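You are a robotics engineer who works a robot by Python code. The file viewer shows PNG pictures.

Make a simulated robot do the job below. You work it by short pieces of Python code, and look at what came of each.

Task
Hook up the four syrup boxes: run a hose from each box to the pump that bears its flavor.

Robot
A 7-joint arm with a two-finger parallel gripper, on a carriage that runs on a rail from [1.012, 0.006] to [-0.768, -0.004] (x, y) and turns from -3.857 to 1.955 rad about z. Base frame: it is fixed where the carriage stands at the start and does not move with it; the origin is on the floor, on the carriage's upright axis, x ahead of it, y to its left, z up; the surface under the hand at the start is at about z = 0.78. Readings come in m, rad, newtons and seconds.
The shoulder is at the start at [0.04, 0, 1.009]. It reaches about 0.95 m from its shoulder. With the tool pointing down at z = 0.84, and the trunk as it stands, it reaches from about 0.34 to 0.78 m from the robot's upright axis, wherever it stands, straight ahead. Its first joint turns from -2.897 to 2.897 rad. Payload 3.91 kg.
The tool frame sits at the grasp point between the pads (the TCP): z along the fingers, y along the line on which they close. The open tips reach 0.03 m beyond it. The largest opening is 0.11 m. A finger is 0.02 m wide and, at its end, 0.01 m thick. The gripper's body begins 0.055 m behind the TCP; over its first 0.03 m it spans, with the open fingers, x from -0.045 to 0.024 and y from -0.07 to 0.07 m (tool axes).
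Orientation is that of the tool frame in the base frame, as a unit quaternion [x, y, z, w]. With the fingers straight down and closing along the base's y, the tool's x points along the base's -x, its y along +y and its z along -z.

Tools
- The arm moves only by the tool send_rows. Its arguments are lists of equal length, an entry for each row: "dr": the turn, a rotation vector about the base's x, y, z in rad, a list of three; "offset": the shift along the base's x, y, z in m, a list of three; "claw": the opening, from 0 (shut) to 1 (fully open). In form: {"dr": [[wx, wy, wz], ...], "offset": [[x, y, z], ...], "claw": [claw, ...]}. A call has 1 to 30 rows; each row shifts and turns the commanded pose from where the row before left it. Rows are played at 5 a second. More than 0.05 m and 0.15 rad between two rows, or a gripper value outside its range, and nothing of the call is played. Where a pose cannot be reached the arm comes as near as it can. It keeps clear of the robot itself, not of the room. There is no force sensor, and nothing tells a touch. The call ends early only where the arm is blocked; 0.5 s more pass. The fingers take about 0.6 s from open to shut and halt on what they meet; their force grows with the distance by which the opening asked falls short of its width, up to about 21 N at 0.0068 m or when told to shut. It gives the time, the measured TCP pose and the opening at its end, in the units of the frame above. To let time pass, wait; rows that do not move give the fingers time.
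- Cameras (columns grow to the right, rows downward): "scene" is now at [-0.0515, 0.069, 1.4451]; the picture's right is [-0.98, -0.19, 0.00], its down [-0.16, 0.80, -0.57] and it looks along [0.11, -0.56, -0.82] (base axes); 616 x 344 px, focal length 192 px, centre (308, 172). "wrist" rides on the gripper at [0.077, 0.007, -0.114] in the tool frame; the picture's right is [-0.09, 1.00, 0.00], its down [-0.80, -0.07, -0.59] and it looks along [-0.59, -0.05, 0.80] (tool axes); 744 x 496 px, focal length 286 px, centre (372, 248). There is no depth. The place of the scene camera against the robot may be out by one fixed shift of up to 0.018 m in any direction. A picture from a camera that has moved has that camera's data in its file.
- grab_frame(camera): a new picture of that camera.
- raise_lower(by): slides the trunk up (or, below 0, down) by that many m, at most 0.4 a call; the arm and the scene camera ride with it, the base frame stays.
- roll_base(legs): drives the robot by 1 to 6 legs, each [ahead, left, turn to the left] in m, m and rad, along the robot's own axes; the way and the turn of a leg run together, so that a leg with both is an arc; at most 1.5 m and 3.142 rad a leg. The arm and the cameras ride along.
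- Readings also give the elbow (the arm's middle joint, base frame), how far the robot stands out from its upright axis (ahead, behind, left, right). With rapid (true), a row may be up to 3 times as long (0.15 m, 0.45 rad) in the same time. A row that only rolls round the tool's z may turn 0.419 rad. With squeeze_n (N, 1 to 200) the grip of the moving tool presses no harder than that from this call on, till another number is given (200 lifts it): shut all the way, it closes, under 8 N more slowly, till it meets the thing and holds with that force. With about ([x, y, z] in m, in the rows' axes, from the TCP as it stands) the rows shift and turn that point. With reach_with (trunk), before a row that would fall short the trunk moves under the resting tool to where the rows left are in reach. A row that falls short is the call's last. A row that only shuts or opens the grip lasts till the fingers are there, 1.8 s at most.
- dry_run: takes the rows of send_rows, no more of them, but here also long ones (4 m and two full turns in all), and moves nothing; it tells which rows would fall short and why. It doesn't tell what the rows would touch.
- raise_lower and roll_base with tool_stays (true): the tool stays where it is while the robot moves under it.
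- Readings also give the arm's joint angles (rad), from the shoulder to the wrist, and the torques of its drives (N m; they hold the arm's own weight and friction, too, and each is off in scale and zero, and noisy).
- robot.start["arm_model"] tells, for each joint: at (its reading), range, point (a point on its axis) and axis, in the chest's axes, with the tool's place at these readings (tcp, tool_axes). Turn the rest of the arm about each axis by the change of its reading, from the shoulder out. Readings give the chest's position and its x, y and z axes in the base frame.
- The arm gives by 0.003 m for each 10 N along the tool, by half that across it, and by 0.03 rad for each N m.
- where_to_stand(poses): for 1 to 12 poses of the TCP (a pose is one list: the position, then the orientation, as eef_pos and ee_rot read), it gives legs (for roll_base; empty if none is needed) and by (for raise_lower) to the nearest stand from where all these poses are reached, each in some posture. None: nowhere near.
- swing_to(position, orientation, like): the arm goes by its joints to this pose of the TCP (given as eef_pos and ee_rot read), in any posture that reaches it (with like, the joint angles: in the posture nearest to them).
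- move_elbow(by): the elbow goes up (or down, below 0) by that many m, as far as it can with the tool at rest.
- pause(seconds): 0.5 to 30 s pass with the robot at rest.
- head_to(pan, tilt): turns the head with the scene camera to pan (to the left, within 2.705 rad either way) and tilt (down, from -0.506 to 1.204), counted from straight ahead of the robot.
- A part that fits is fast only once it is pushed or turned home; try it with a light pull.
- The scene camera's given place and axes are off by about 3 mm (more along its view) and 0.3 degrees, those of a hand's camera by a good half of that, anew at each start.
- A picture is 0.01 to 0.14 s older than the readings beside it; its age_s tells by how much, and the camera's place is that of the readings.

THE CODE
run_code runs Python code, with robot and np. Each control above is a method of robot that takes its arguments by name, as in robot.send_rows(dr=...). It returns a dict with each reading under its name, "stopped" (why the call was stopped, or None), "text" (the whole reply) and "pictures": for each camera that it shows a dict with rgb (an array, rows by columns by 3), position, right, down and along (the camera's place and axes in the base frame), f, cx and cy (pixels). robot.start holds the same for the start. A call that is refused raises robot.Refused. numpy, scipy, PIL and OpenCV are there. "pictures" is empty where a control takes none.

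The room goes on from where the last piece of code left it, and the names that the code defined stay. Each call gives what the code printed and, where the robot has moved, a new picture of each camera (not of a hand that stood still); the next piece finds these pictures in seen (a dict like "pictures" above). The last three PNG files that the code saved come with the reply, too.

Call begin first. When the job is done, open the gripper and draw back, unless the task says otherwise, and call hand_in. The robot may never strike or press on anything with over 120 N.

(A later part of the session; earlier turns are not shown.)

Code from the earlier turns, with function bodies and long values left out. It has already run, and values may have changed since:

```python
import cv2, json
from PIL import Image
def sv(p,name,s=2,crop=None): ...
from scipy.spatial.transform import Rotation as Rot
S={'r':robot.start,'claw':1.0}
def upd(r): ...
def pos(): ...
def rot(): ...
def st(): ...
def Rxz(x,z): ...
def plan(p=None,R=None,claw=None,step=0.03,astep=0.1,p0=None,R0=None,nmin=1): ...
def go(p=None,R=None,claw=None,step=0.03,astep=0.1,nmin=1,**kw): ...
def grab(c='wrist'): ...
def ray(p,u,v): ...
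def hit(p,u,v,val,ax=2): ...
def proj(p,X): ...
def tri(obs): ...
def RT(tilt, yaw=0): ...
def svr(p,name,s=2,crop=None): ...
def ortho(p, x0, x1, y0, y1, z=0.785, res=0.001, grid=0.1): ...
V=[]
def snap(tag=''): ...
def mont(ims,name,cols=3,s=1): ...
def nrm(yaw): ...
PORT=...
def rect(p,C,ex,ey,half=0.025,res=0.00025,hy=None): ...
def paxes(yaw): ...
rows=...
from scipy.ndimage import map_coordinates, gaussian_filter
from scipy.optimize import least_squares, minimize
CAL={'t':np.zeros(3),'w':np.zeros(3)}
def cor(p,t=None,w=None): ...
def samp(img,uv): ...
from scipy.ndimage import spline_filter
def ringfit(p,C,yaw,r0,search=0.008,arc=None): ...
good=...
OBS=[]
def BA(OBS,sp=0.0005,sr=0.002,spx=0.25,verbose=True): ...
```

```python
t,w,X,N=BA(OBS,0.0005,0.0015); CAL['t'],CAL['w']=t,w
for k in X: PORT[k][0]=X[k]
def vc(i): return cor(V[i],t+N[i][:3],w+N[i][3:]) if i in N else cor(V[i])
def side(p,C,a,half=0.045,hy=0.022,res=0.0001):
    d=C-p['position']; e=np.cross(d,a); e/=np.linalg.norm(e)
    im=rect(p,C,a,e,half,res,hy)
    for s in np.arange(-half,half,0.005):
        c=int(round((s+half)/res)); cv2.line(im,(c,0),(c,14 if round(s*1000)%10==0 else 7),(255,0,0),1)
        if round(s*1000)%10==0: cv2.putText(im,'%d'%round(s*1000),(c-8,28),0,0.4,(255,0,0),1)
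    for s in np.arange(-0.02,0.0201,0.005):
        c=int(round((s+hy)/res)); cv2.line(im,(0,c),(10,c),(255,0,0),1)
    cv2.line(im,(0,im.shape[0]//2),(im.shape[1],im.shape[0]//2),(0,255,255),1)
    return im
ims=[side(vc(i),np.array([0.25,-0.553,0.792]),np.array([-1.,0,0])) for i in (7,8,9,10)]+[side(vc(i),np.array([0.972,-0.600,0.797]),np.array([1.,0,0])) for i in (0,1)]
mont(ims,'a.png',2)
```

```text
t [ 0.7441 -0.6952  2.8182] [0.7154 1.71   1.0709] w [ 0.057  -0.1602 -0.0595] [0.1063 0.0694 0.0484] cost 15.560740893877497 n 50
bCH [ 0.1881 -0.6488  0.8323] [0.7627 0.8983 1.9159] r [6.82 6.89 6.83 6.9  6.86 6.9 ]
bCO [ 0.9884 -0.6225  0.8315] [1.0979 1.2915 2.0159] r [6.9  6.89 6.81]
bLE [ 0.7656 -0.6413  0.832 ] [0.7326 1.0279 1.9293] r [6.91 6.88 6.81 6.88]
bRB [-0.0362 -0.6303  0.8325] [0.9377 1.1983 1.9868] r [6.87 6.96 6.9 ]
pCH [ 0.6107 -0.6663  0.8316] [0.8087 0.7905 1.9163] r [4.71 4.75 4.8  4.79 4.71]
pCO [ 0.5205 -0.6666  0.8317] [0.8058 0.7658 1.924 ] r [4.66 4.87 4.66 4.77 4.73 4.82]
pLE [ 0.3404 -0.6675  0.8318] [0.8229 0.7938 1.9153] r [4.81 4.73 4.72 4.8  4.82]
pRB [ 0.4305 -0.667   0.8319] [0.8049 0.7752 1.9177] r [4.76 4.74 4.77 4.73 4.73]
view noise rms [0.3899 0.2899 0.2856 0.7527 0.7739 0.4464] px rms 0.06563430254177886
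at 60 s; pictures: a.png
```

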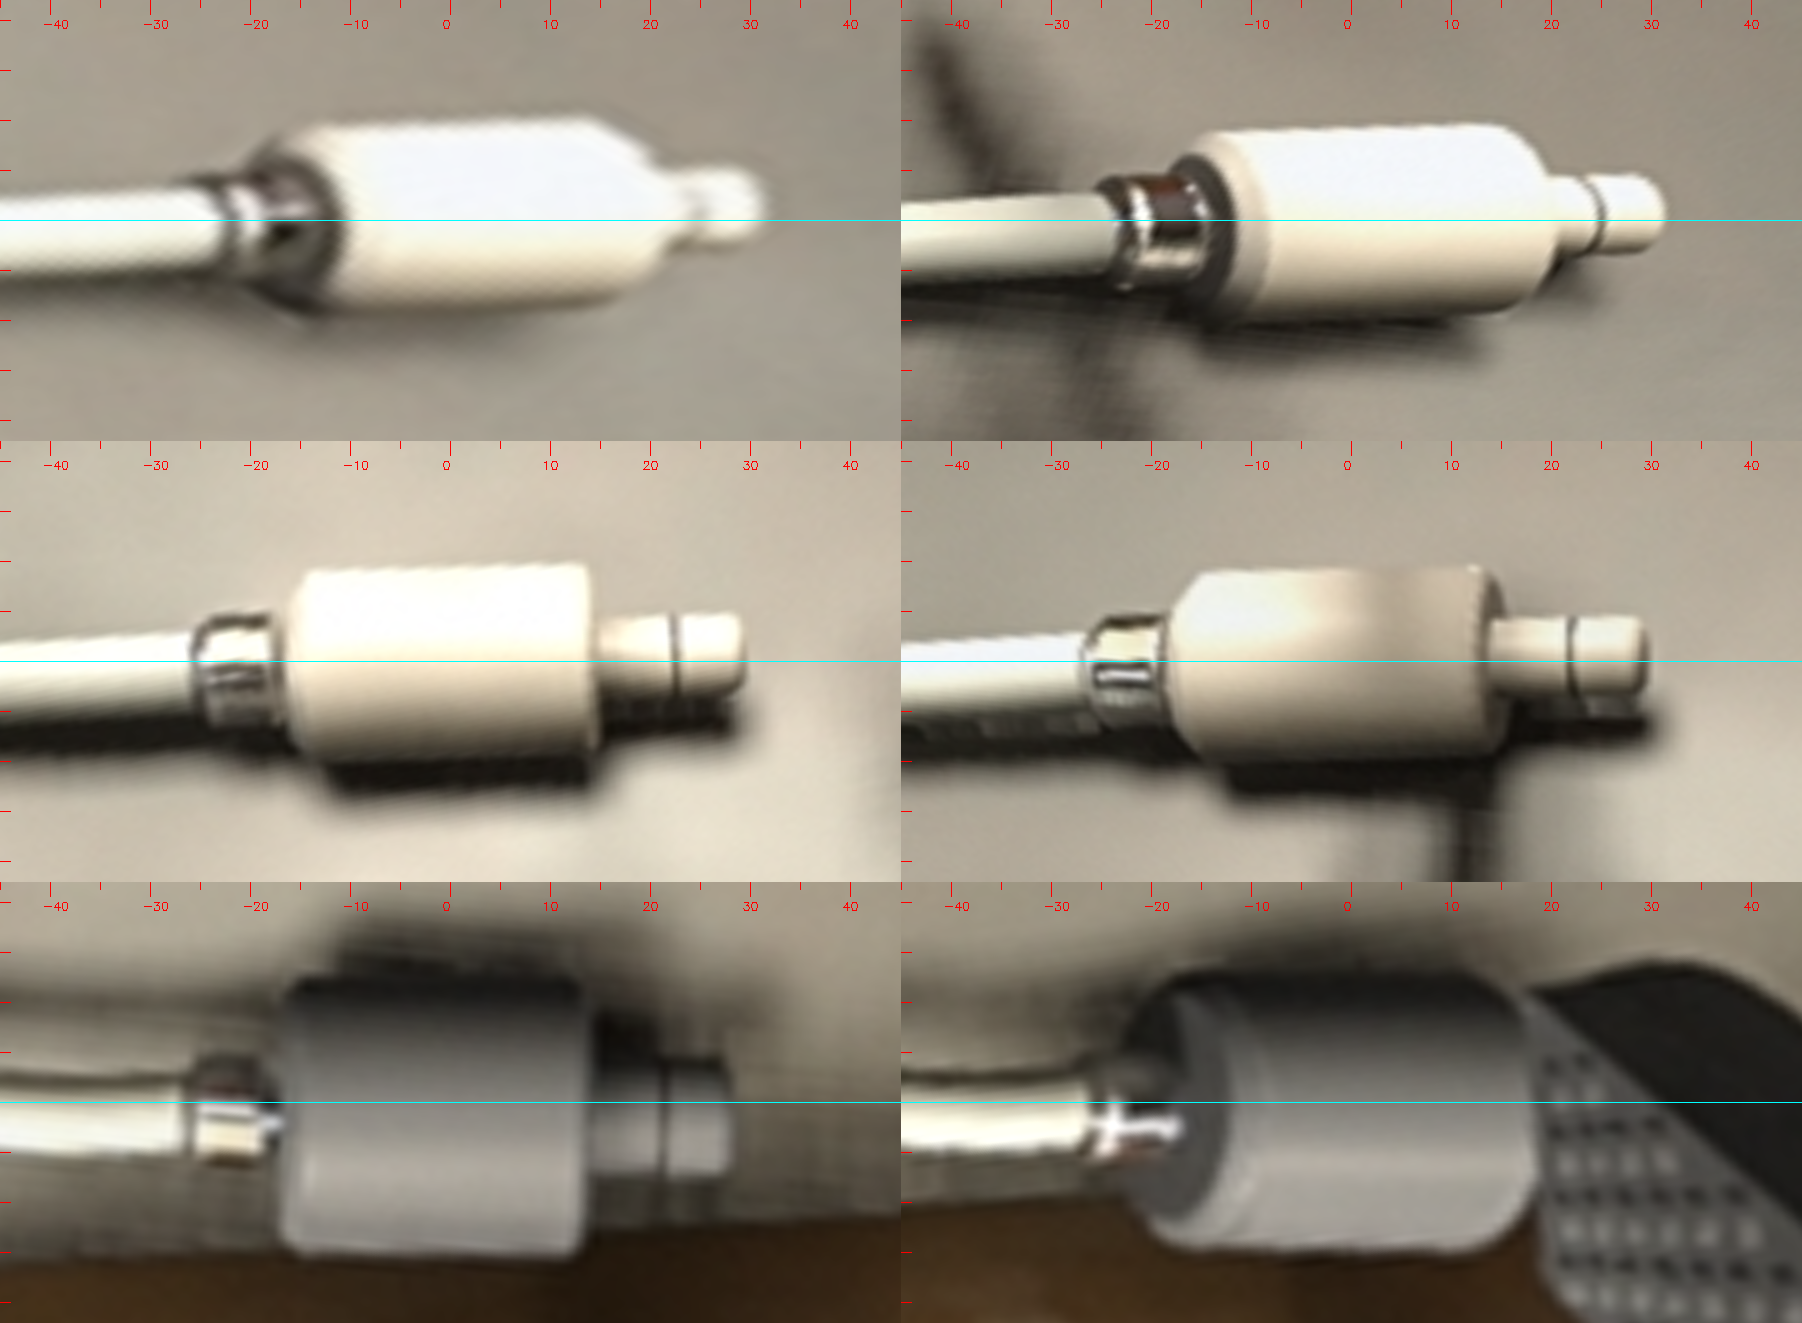

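```python
st()
go([0.05,-0.46,0.96],RT(28,10)); upd(robot.move_elbow(by=0.15)); st()
TZ=0.7825
def graspT(C,yaw,tilt=30,zt=0.026,xt=0.0):
    R_=RT(tilt,yaw); return np.array(C)-R_.apply([xt,0,zt]),R_
p_,R_=graspT([0.238,-0.497,0.793],43)
go(p_+[0,0,0.07],R_,claw=0.5); st(); a1=snap()
def topv(p,C,z,half=0.1,res=0.00025):
    return ortho(cor(p),C[0]-half,C[0]+half,C[1]-half,C[1]+half,z,res,0.02)
Image.fromarray(topv(a1,[0.23,-0.49],0.793)).save('a.png')
```

```text
t 59.9 pos [-0.02, -0.5409, 0.8801] q [0.716, 0.656, -0.178, 0.163] gap 0.1101 stop None
 J [1.325, 0.981, 0.815, 1.377, -0.506, 0.646, -0.459] T [0.46, -24.43, 5.97, -5.17, 0.19, -0.56, -0.04] base [0.4496, 0.0033, -1.563] chest [0.4515, 0.0011, 1.0084] elbow [0.1369, -0.1446, 1.2024]
t 62.9 pos [0.0505, -0.4601, 0.9605] q [0.624, 0.742, -0.158, 0.185] gap 0.1101 stop None
 J [1.208, 0.538, 0.398, 1.696, 0.342, 0.717, -1.286] T [0.54, -19.21, 2.7, -6.39, 0.36, -0.21, -0.06] base [0.4495, 0.0033, -1.563] chest [0.4512, 0.0011, 1.0077] elbow [0.2469, -0.1311, 1.3184]
t 64.8 pos [0.2287, -0.4881, 0.8845] q [0.384, 0.887, -0.101, 0.237] gap 0.0547 stop None
 J [1.138, 0.604, 0.595, 1.944, 0.335, 0.613, -1.662] T [0.24, -17.74, 4.12, -5.36, 0.37, 0.11, -0.13] base [0.4496, 0.0033, -1.563] chest [0.4506, 0.003, 1.0103] elbow [0.2404, -0.1602, 1.3058]
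at 65 s; pictures: scene, wrist, a.png
```

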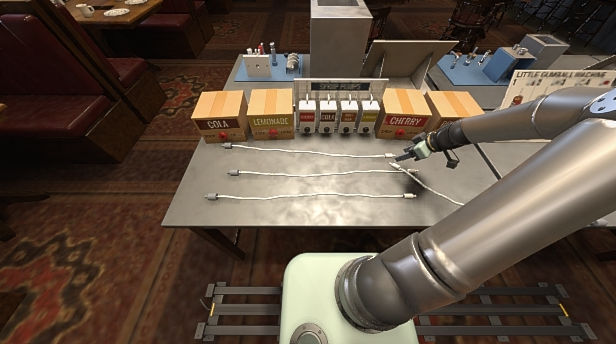

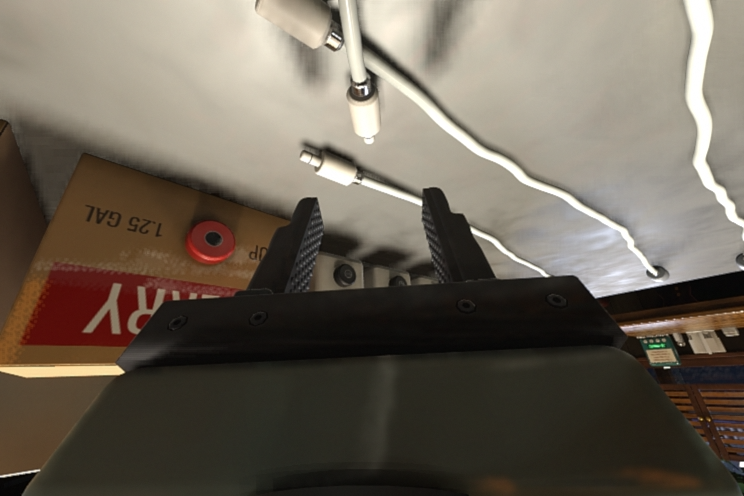

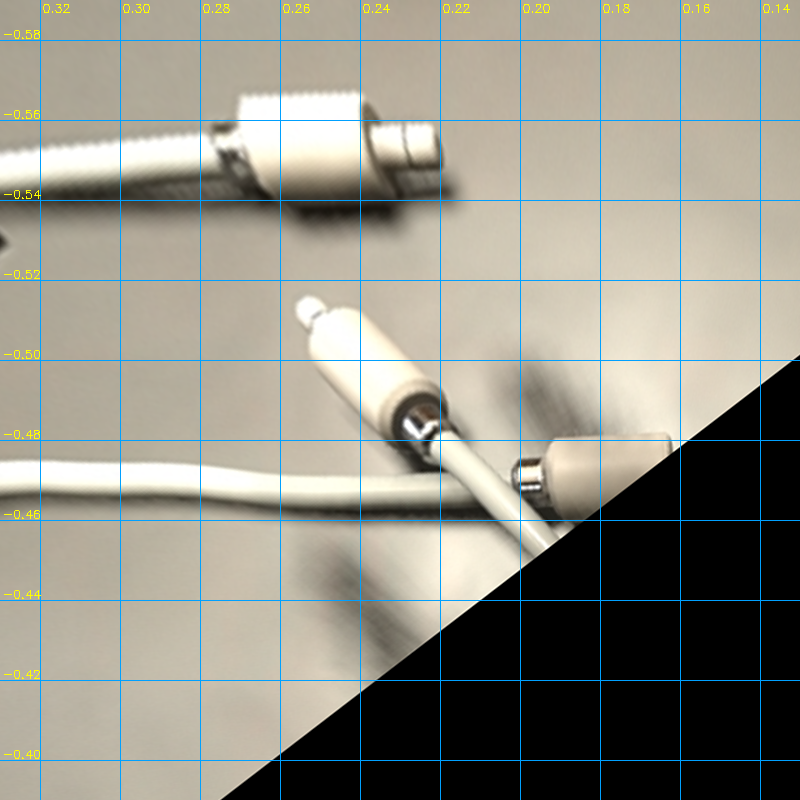

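```python
Ms=[Rot.from_quat(v['q']).inv()*Rot.from_matrix(np.c_[v['right'],v['down'],v['along']]) for v in V]
RC=Rot.concatenate(Ms).mean(); TC=np.mean([Rot.from_quat(v['q']).inv().apply(v['position']-v['eef']) for v in V],0); print(TC,RC.as_matrix())
def toolcam(p):
    q=dict(p); q['position']=TC; q['right'],q['down'],q['along']=RC.as_matrix().T; return cor(q)
def overlay(p,curves,crop,s=6,name=None):
    im=cv2.resize(p['rgb'][crop[1]:crop[3],crop[0]:crop[2]],None,fx=s,fy=s,interpolation=cv2.INTER_CUBIC)
    for c in curves:
        uv=(proj(p,c)-crop[:2])*s-0.5
        cv2.polylines(im,[np.round(uv*16).astype(np.int32)],False,(0,255,0),1,cv2.LINE_AA,4)
    if name: Image.fromarray(im).save(name)
    return im
def pads(g): return [np.array([[0.01,y,0],[0.01,y,0.03],[-0.01,y,0.03],[-0.01,y,0],[0.01,y,0]]) for y in (-g/2,g/2)]
def br(p,g=0.6):
    q=dict(p); q['rgb']=(255*(p['rgb']/255.)**g).astype(np.uint8); return q
i1=overlay(toolcam(br(V[6])),pads(0.11),(220,170,530,290),5); i2=overlay(toolcam(br(a1)),pads(0.0547),(220,170,530,290),5)
mont([i1,i2],'a.png',1)
```

```text
[ 0.0767  0.0072 -0.1158] [[-0.0885 -0.8012 -0.5918]
 [ 0.9961 -0.0714 -0.0523]
 [-0.0004 -0.5941  0.8044]]
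at 65 s; pictures: a.png
```

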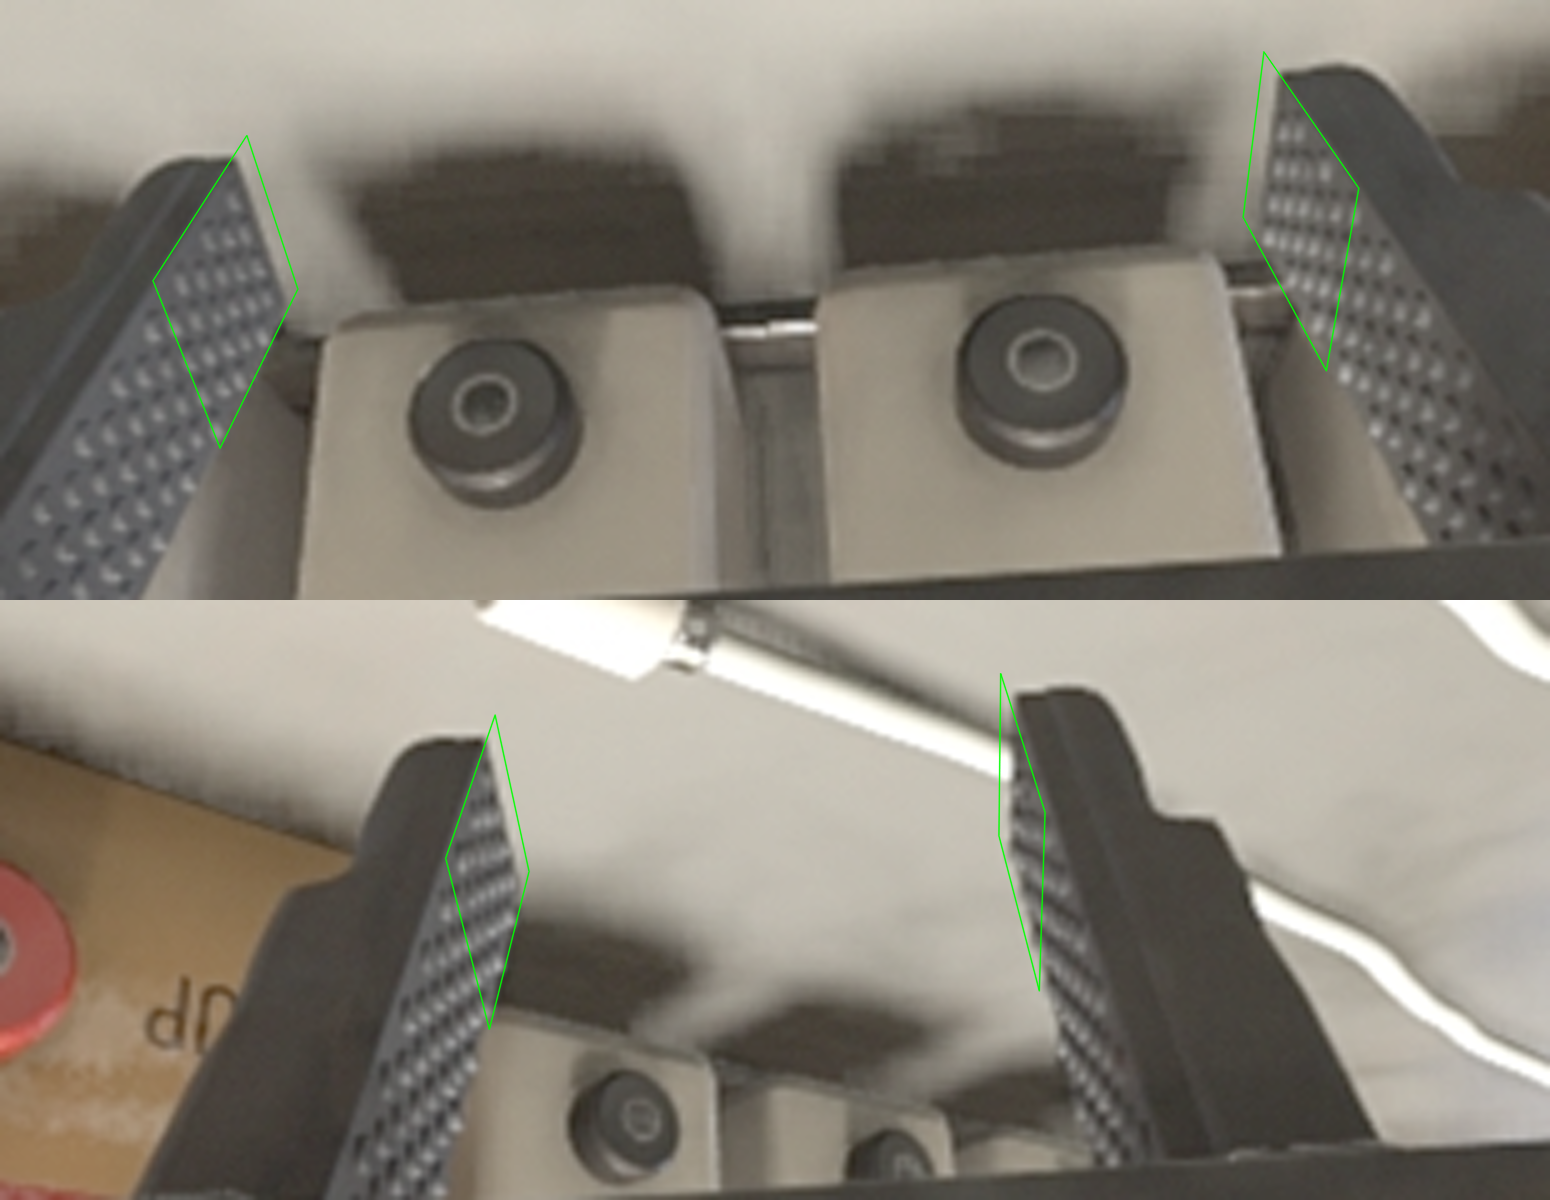

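```python
p_,R_=graspT([0.238,-0.497,0.7925],45)
go(p_+[0,0,0.025],R_,claw=0.028/0.11,step=0.015); a2=snap()
go(p_,R_,step=0.008); st(); a3=snap()
mont([cv2.resize(a['rgb'][80:300,260:490],None,fx=3.5,fy=3.5,interpolation=cv2.INTER_CUBIC) for a in (a2,a3)],'a.png',2)
```

```text
t 67.0 pos [0.2284, -0.489, 0.8146] q [0.372, 0.891, -0.101, 0.238] gap 0.0279 stop None
 J [1.119, 0.757, 0.572, 1.944, 0.298, 0.483, -1.728] T [0.54, -20.04, 4.71, -3.97, 0.41, -0.04, -0.13] base [0.4496, 0.0033, -1.563] chest [0.4506, 0.003, 1.0103] elbow [0.2067, -0.179, 1.2627]
at 67 s; pictures: scene, wrist, a.png
```

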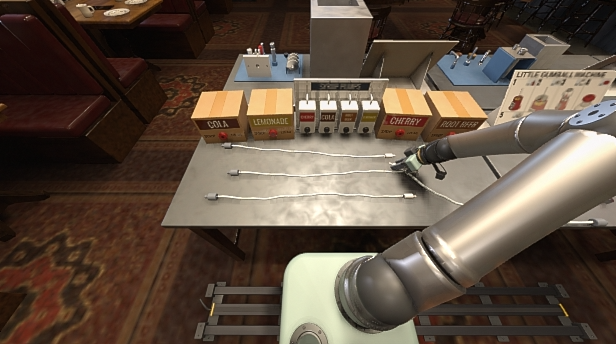

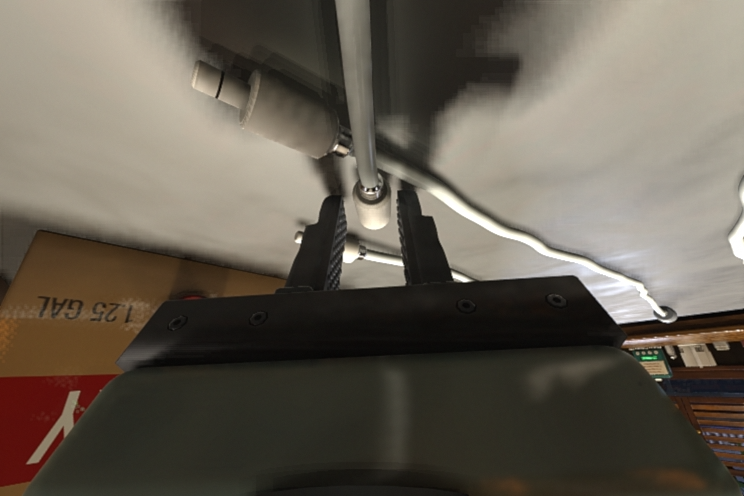

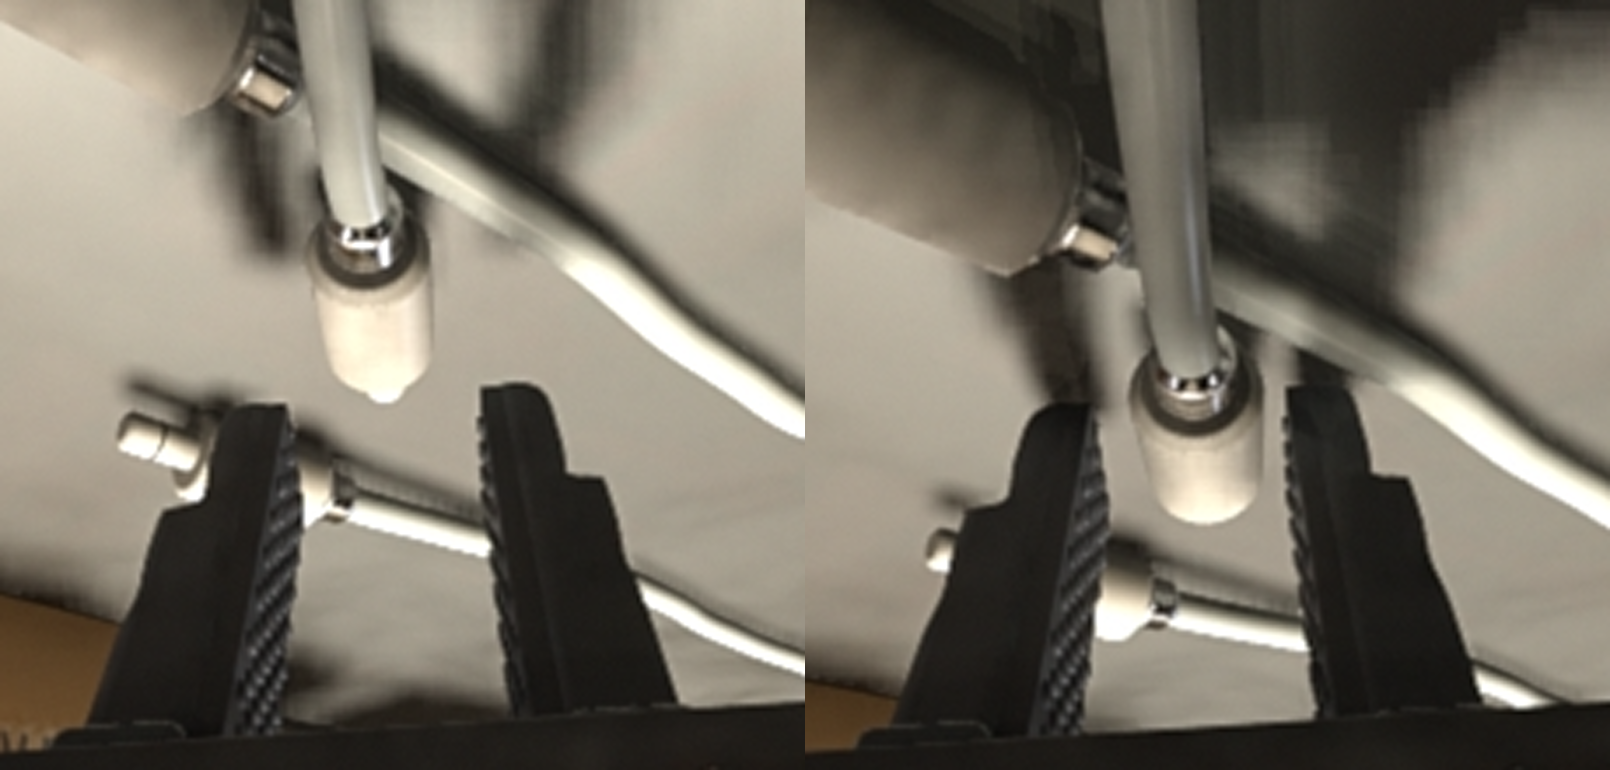

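```python
def rel(d=(0,0,0),w=(0,0,0),n=1,claw=None,hold=0,**kw):
    c=S['claw'] if claw is None else claw; S['claw']=c
    dr=[[float(x)/n for x in w]]*n+[[0.,0,0]]*hold; off=[[float(x)/n for x in d]]*n+[[0.,0,0]]*hold
    r=upd(robot.send_rows(dr=dr,offset=off,claw=[float(c)]*len(dr),**kw))
    if r['stopped']: print('STOPPED',r['stopped'])
    return r
def zoom(a,box=(290,130,455,280),s=5): return cv2.resize(a['rgb'][box[1]:box[3],box[0]:box[2]],None,fx=s,fy=s,interpolation=cv2.INTER_CUBIC)
rel(claw=0,hold=3); st(); a4=snap()
rel([0,0,0.05],n=4); st(); a5=snap()
mont([zoom(a4),zoom(a5)],'a.png',2)
```

```text
t 68.1 pos [0.2284, -0.4891, 0.8145] q [0.372, 0.891, -0.101, 0.238] gap 0.0176 stop None
 J [1.119, 0.757, 0.572, 1.944, 0.298, 0.482, -1.728] T [0.29, -19.72, 4.27, -4.08, 0.37, 0.05, -0.08] base [0.4495, 0.0033, -1.563] chest [0.4506, 0.0029, 1.0103] elbow [0.2067, -0.179, 1.2627]
t 69.4 pos [0.2287, -0.4888, 0.8651] q [0.372, 0.891, -0.101, 0.238] gap 0.0176 stop None
 J [1.14, 0.649, 0.597, 1.943, 0.312, 0.579, -1.686] T [0.52, -18.81, 4.3, -4.54, 0.48, 0.09, -0.1] base [0.4495, 0.0033, -1.563] chest [0.4505, 0.0028, 1.0103] elbow [0.2293, -0.1653, 1.2945]
at 69 s; pictures: scene, wrist, a.png
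```

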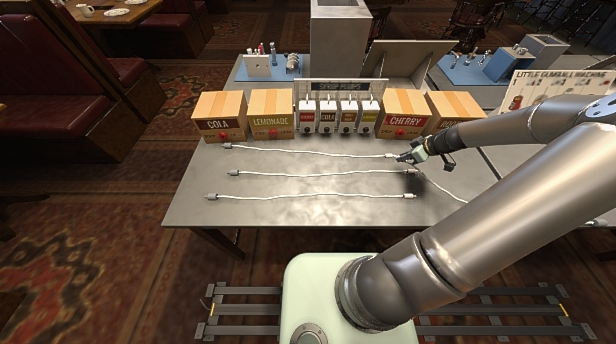

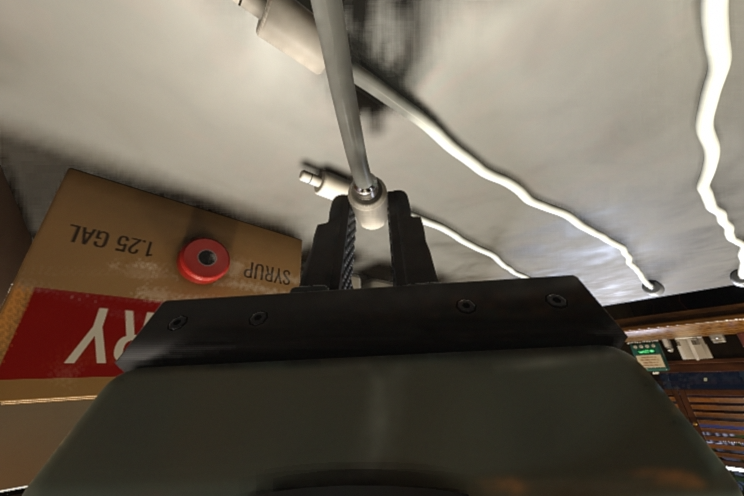

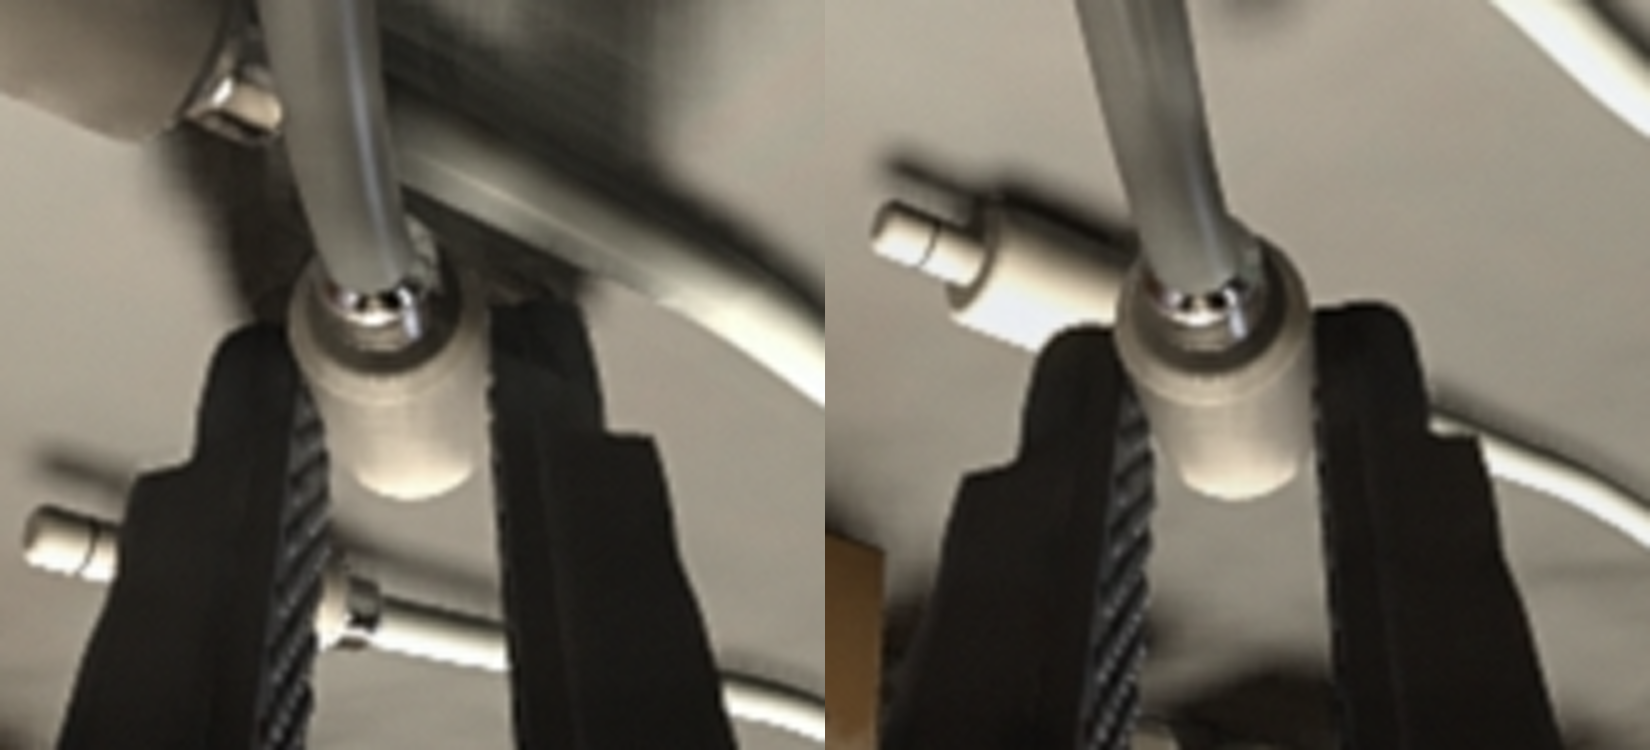

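```python
p_,R_=graspT([0.11,-0.55,0.845],10); go(p_,R_,step=0.02)
p_,R_=graspT([-0.02,-0.535,0.83],-25); go(p_,R_,step=0.02); st(); a6=snap()
p_,R_=graspT([-0.02,-0.535,0.7935],-25); go(p_,R_,step=0.01); a7=snap()
rel(claw=0.4,hold=2); a8=snap(); rel([0,0,0.06],n=3)
go([0.0,-0.42,1.05],RT(0,0),claw=1); st(); a9=snap()
Image.fromarray(ortho(cor(a9),-0.6,0.7,-0.8,-0.15,0.787)).save('b.png')
mont([zoom(a6),zoom(a8)],'a.png',2)
```

```text
t 73.0 pos [-0.0153, -0.5219, 0.8514] q [0.815, 0.517, -0.217, 0.142] gap 0.0175 stop None
 J [0.871, 0.778, 0.058, 1.569, 0.492, 0.346, -0.82] T [-0.45, -24.81, 0.78, -6.08, 0.23, -0.5, -0.07] base [0.4496, 0.0033, -1.563] chest [0.4506, 0.0029, 1.0103] elbow [0.2301, -0.2312, 1.2534]
t 78.5 pos [-0.002, -0.4202, 1.0505] q [0.706, 0.708, 0.0, 0.001] gap 0.1097 stop None
 J [0.777, 0.567, -0.157, 1.265, 0.091, 1.314, -0.93] T [0.54, -21.85, -0.99, -6.93, 0.02, -0.07, -0.11] base [0.4496, 0.0033, -1.563] chest [0.4505, 0.0027, 1.0101] elbow [0.2821, -0.2036, 1.3088]
at 78 s; pictures: scene, wrist, b.png, a.png
```

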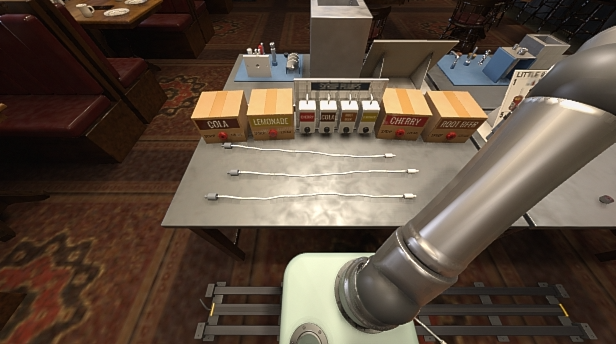

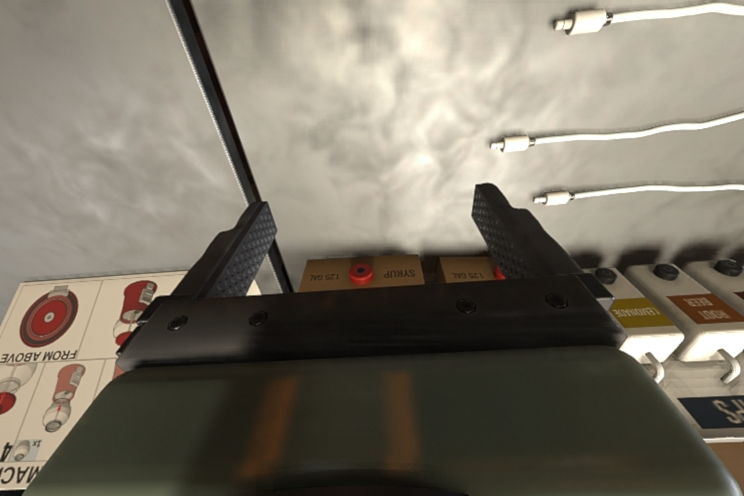

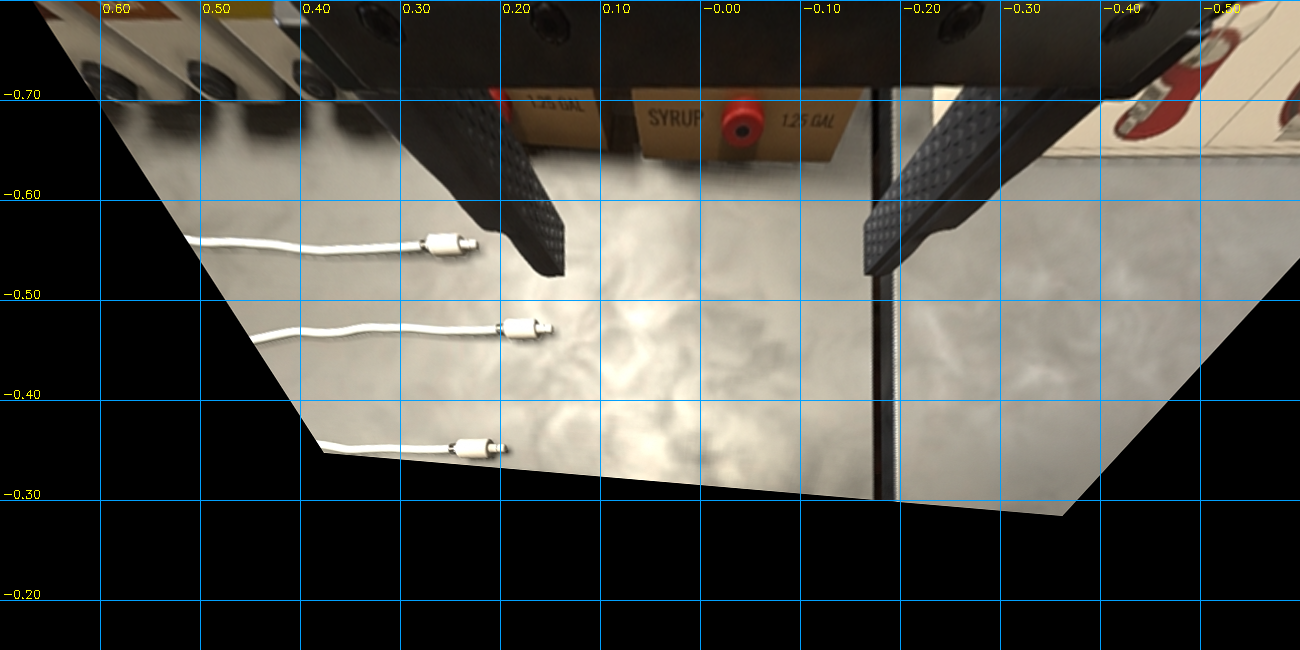

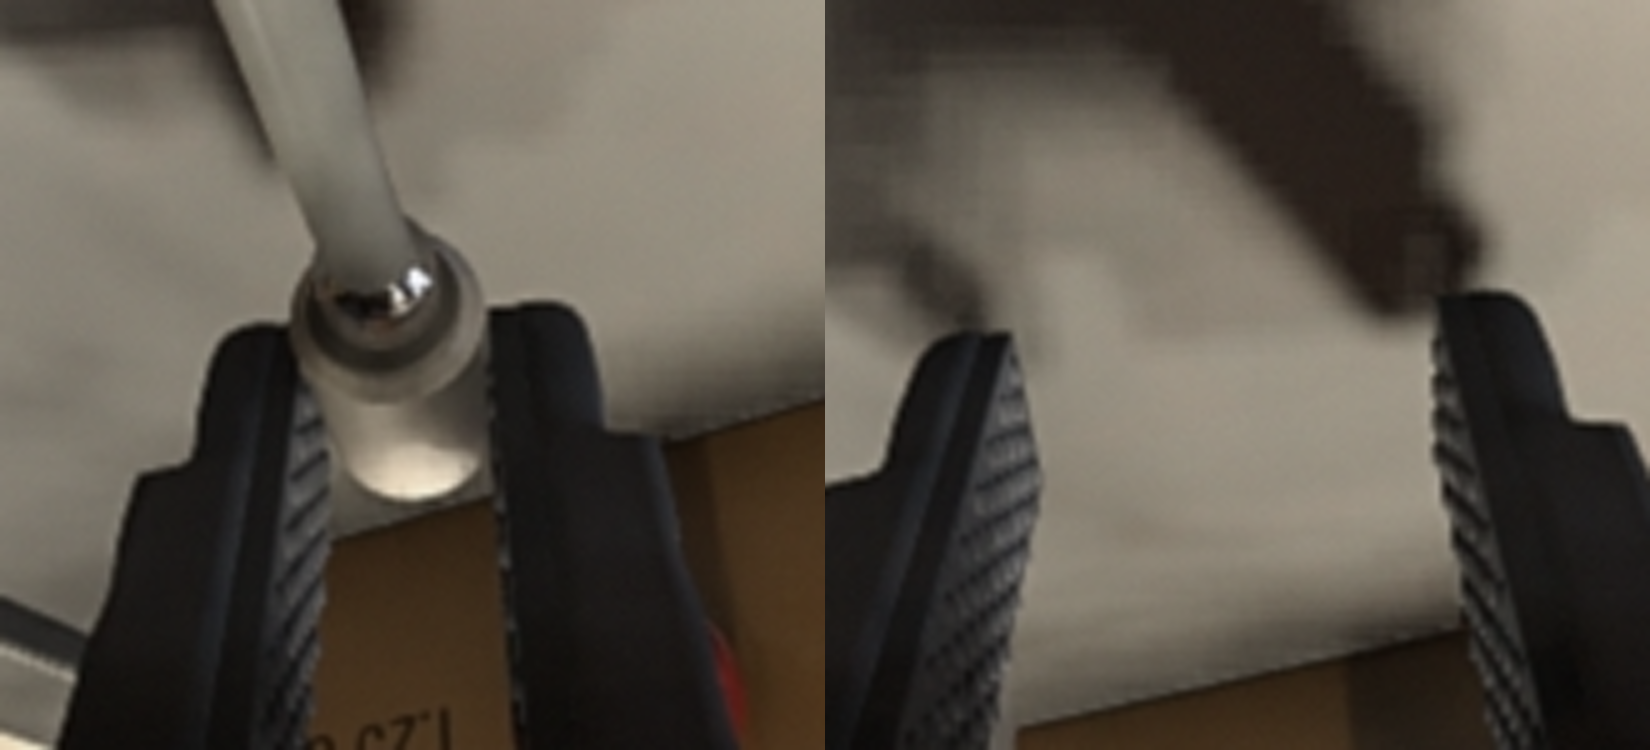

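```python
mont([a5['rgb'],a6['rgb'],a7['rgb'],a8['rgb']],'a.png',2)
go([0.7,-0.42,1.1],RT(0,0)); st()
upd(robot.head_to(pan=-1.57,tilt=1.2)); s1=grab('scene'); sv(s1,'b.png',3)
```

```text
t 83.8 pos [0.7011, -0.4193, 1.1017] q [0.706, 0.708, 0.0, 0.004] gap 0.1097 stop None
 J [-0.195, 0.185, 0.431, 1.705, -0.077, 1.26, 0.648] T [0.44, -14.04, 1.0, -7.08, 0.21, -0.1, -0.15] base [0.4495, 0.0033, -1.563] chest [0.4504, 0.0029, 1.0102] elbow [0.4895, -0.1368, 1.3793]
at 86 s; pictures: scene, wrist, a.png, b.png
```

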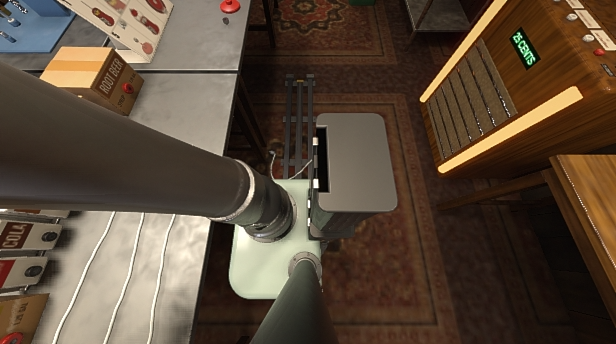

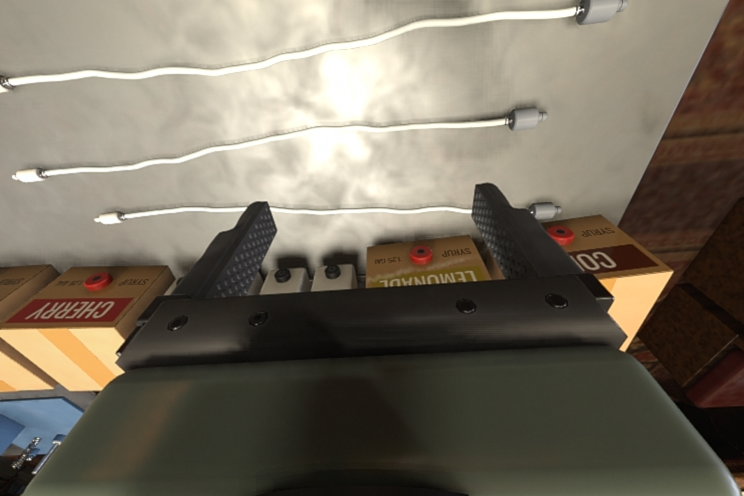

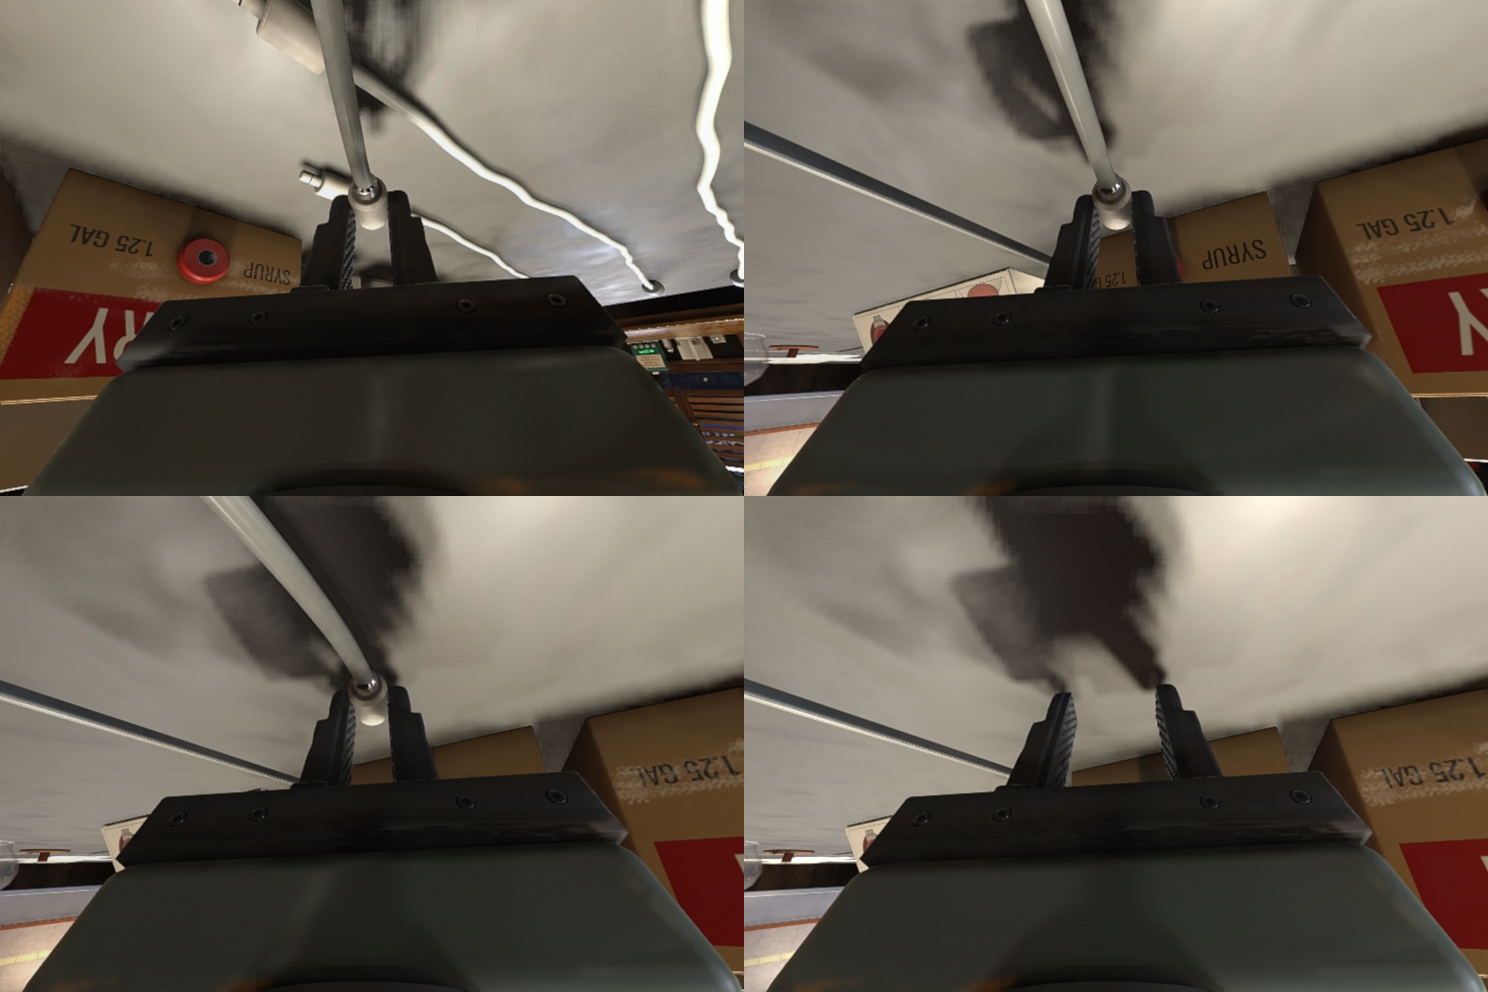

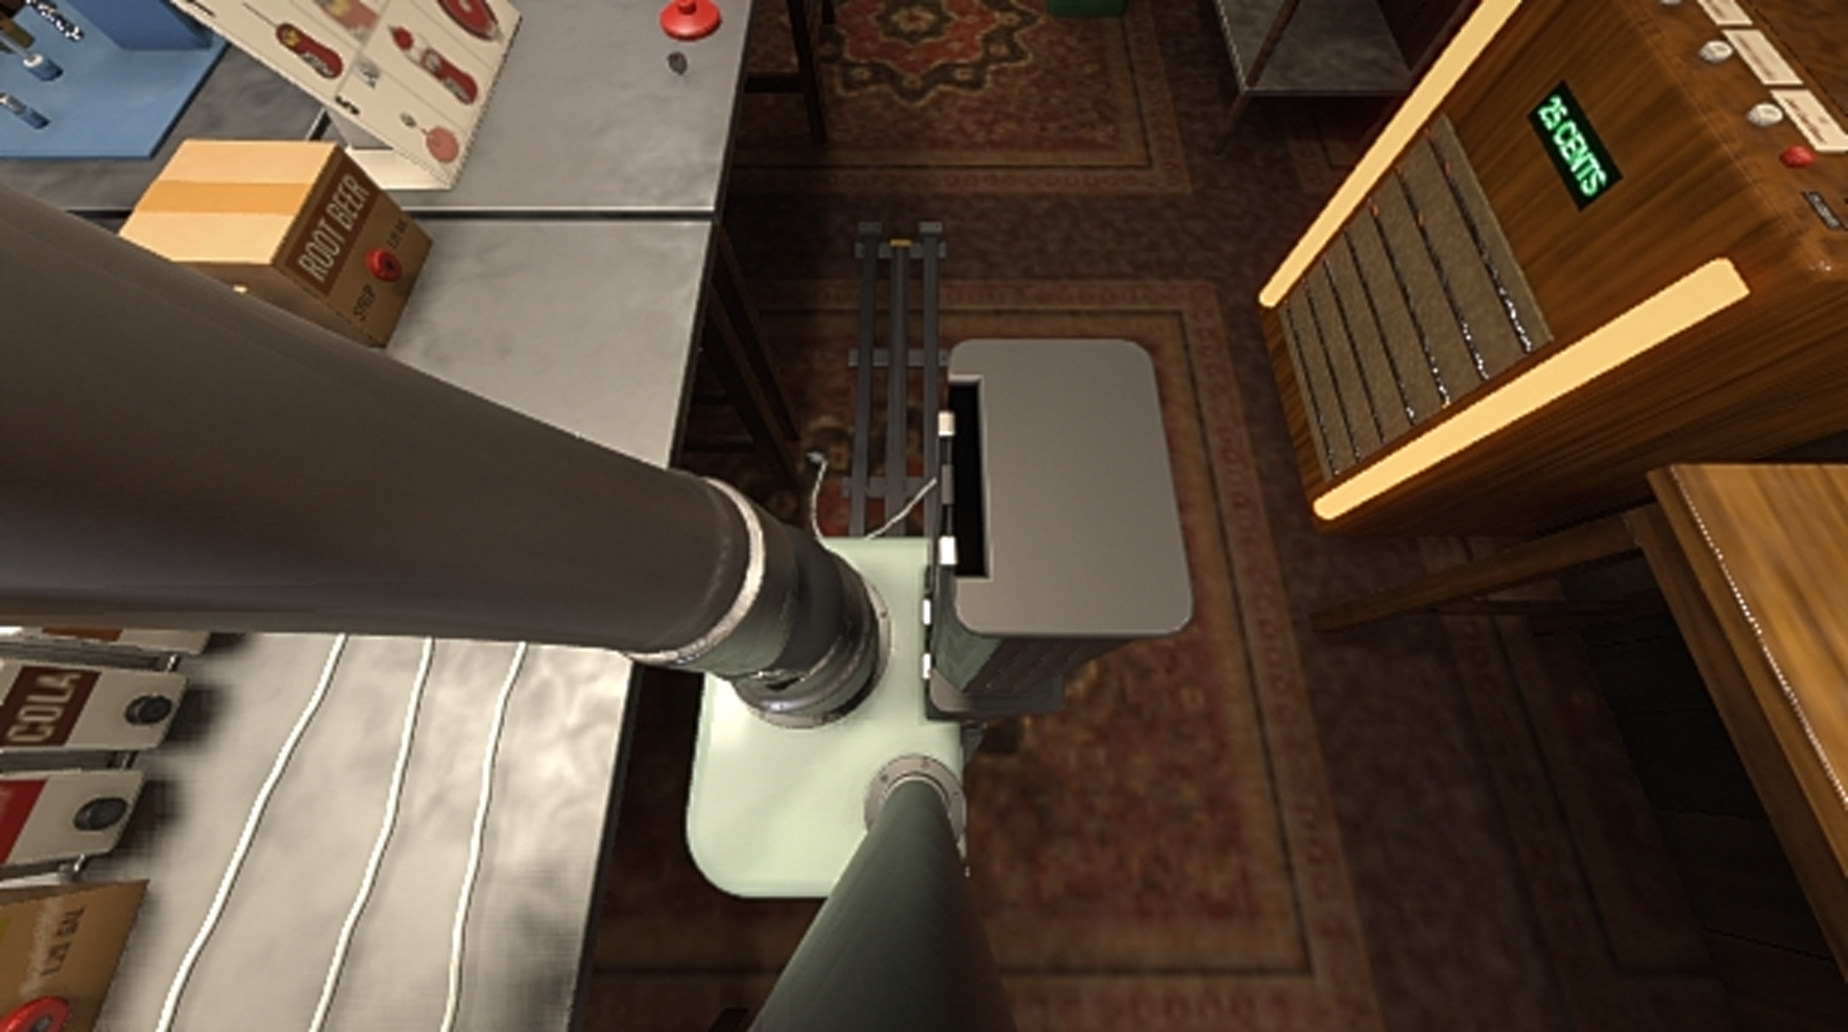

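```python
for u,v in [(816,458),(812,500),(822,538),(870,536),(935,482)]: print(hit(s1,u/3,v/3,0.01))
r=upd(robot.roll_base(legs=[[0,0.35,0]])); st()
upd(robot.head_to(pan=-1.57,tilt=1.05)); s2=grab('scene'); sv(s2,'b.png',3)
```

```text
[-0.181  -0.2304  0.01  ]
[-0.0556 -0.2319  0.01  ]
[ 0.0516 -0.1976  0.01  ]
[ 0.0454 -0.0727  0.01  ]
[-0.1103  0.0972  0.01  ]
t 88.2 pos [1.0489, -0.4195, 1.1005] q [0.706, 0.708, 0.001, 0.005] gap 0.1097 stop None
 J [-0.194, 0.183, 0.429, 1.709, -0.075, 1.258, 0.644] T [0.22, -14.06, 0.97, -6.97, 0.15, -0.06, -0.09] base [0.7988, 0.0038, -1.566] chest [0.7994, 0.0052, 1.01] elbow [0.837, -0.133, 1.3756]
at 89 s; pictures: scene, wrist, b.png
```

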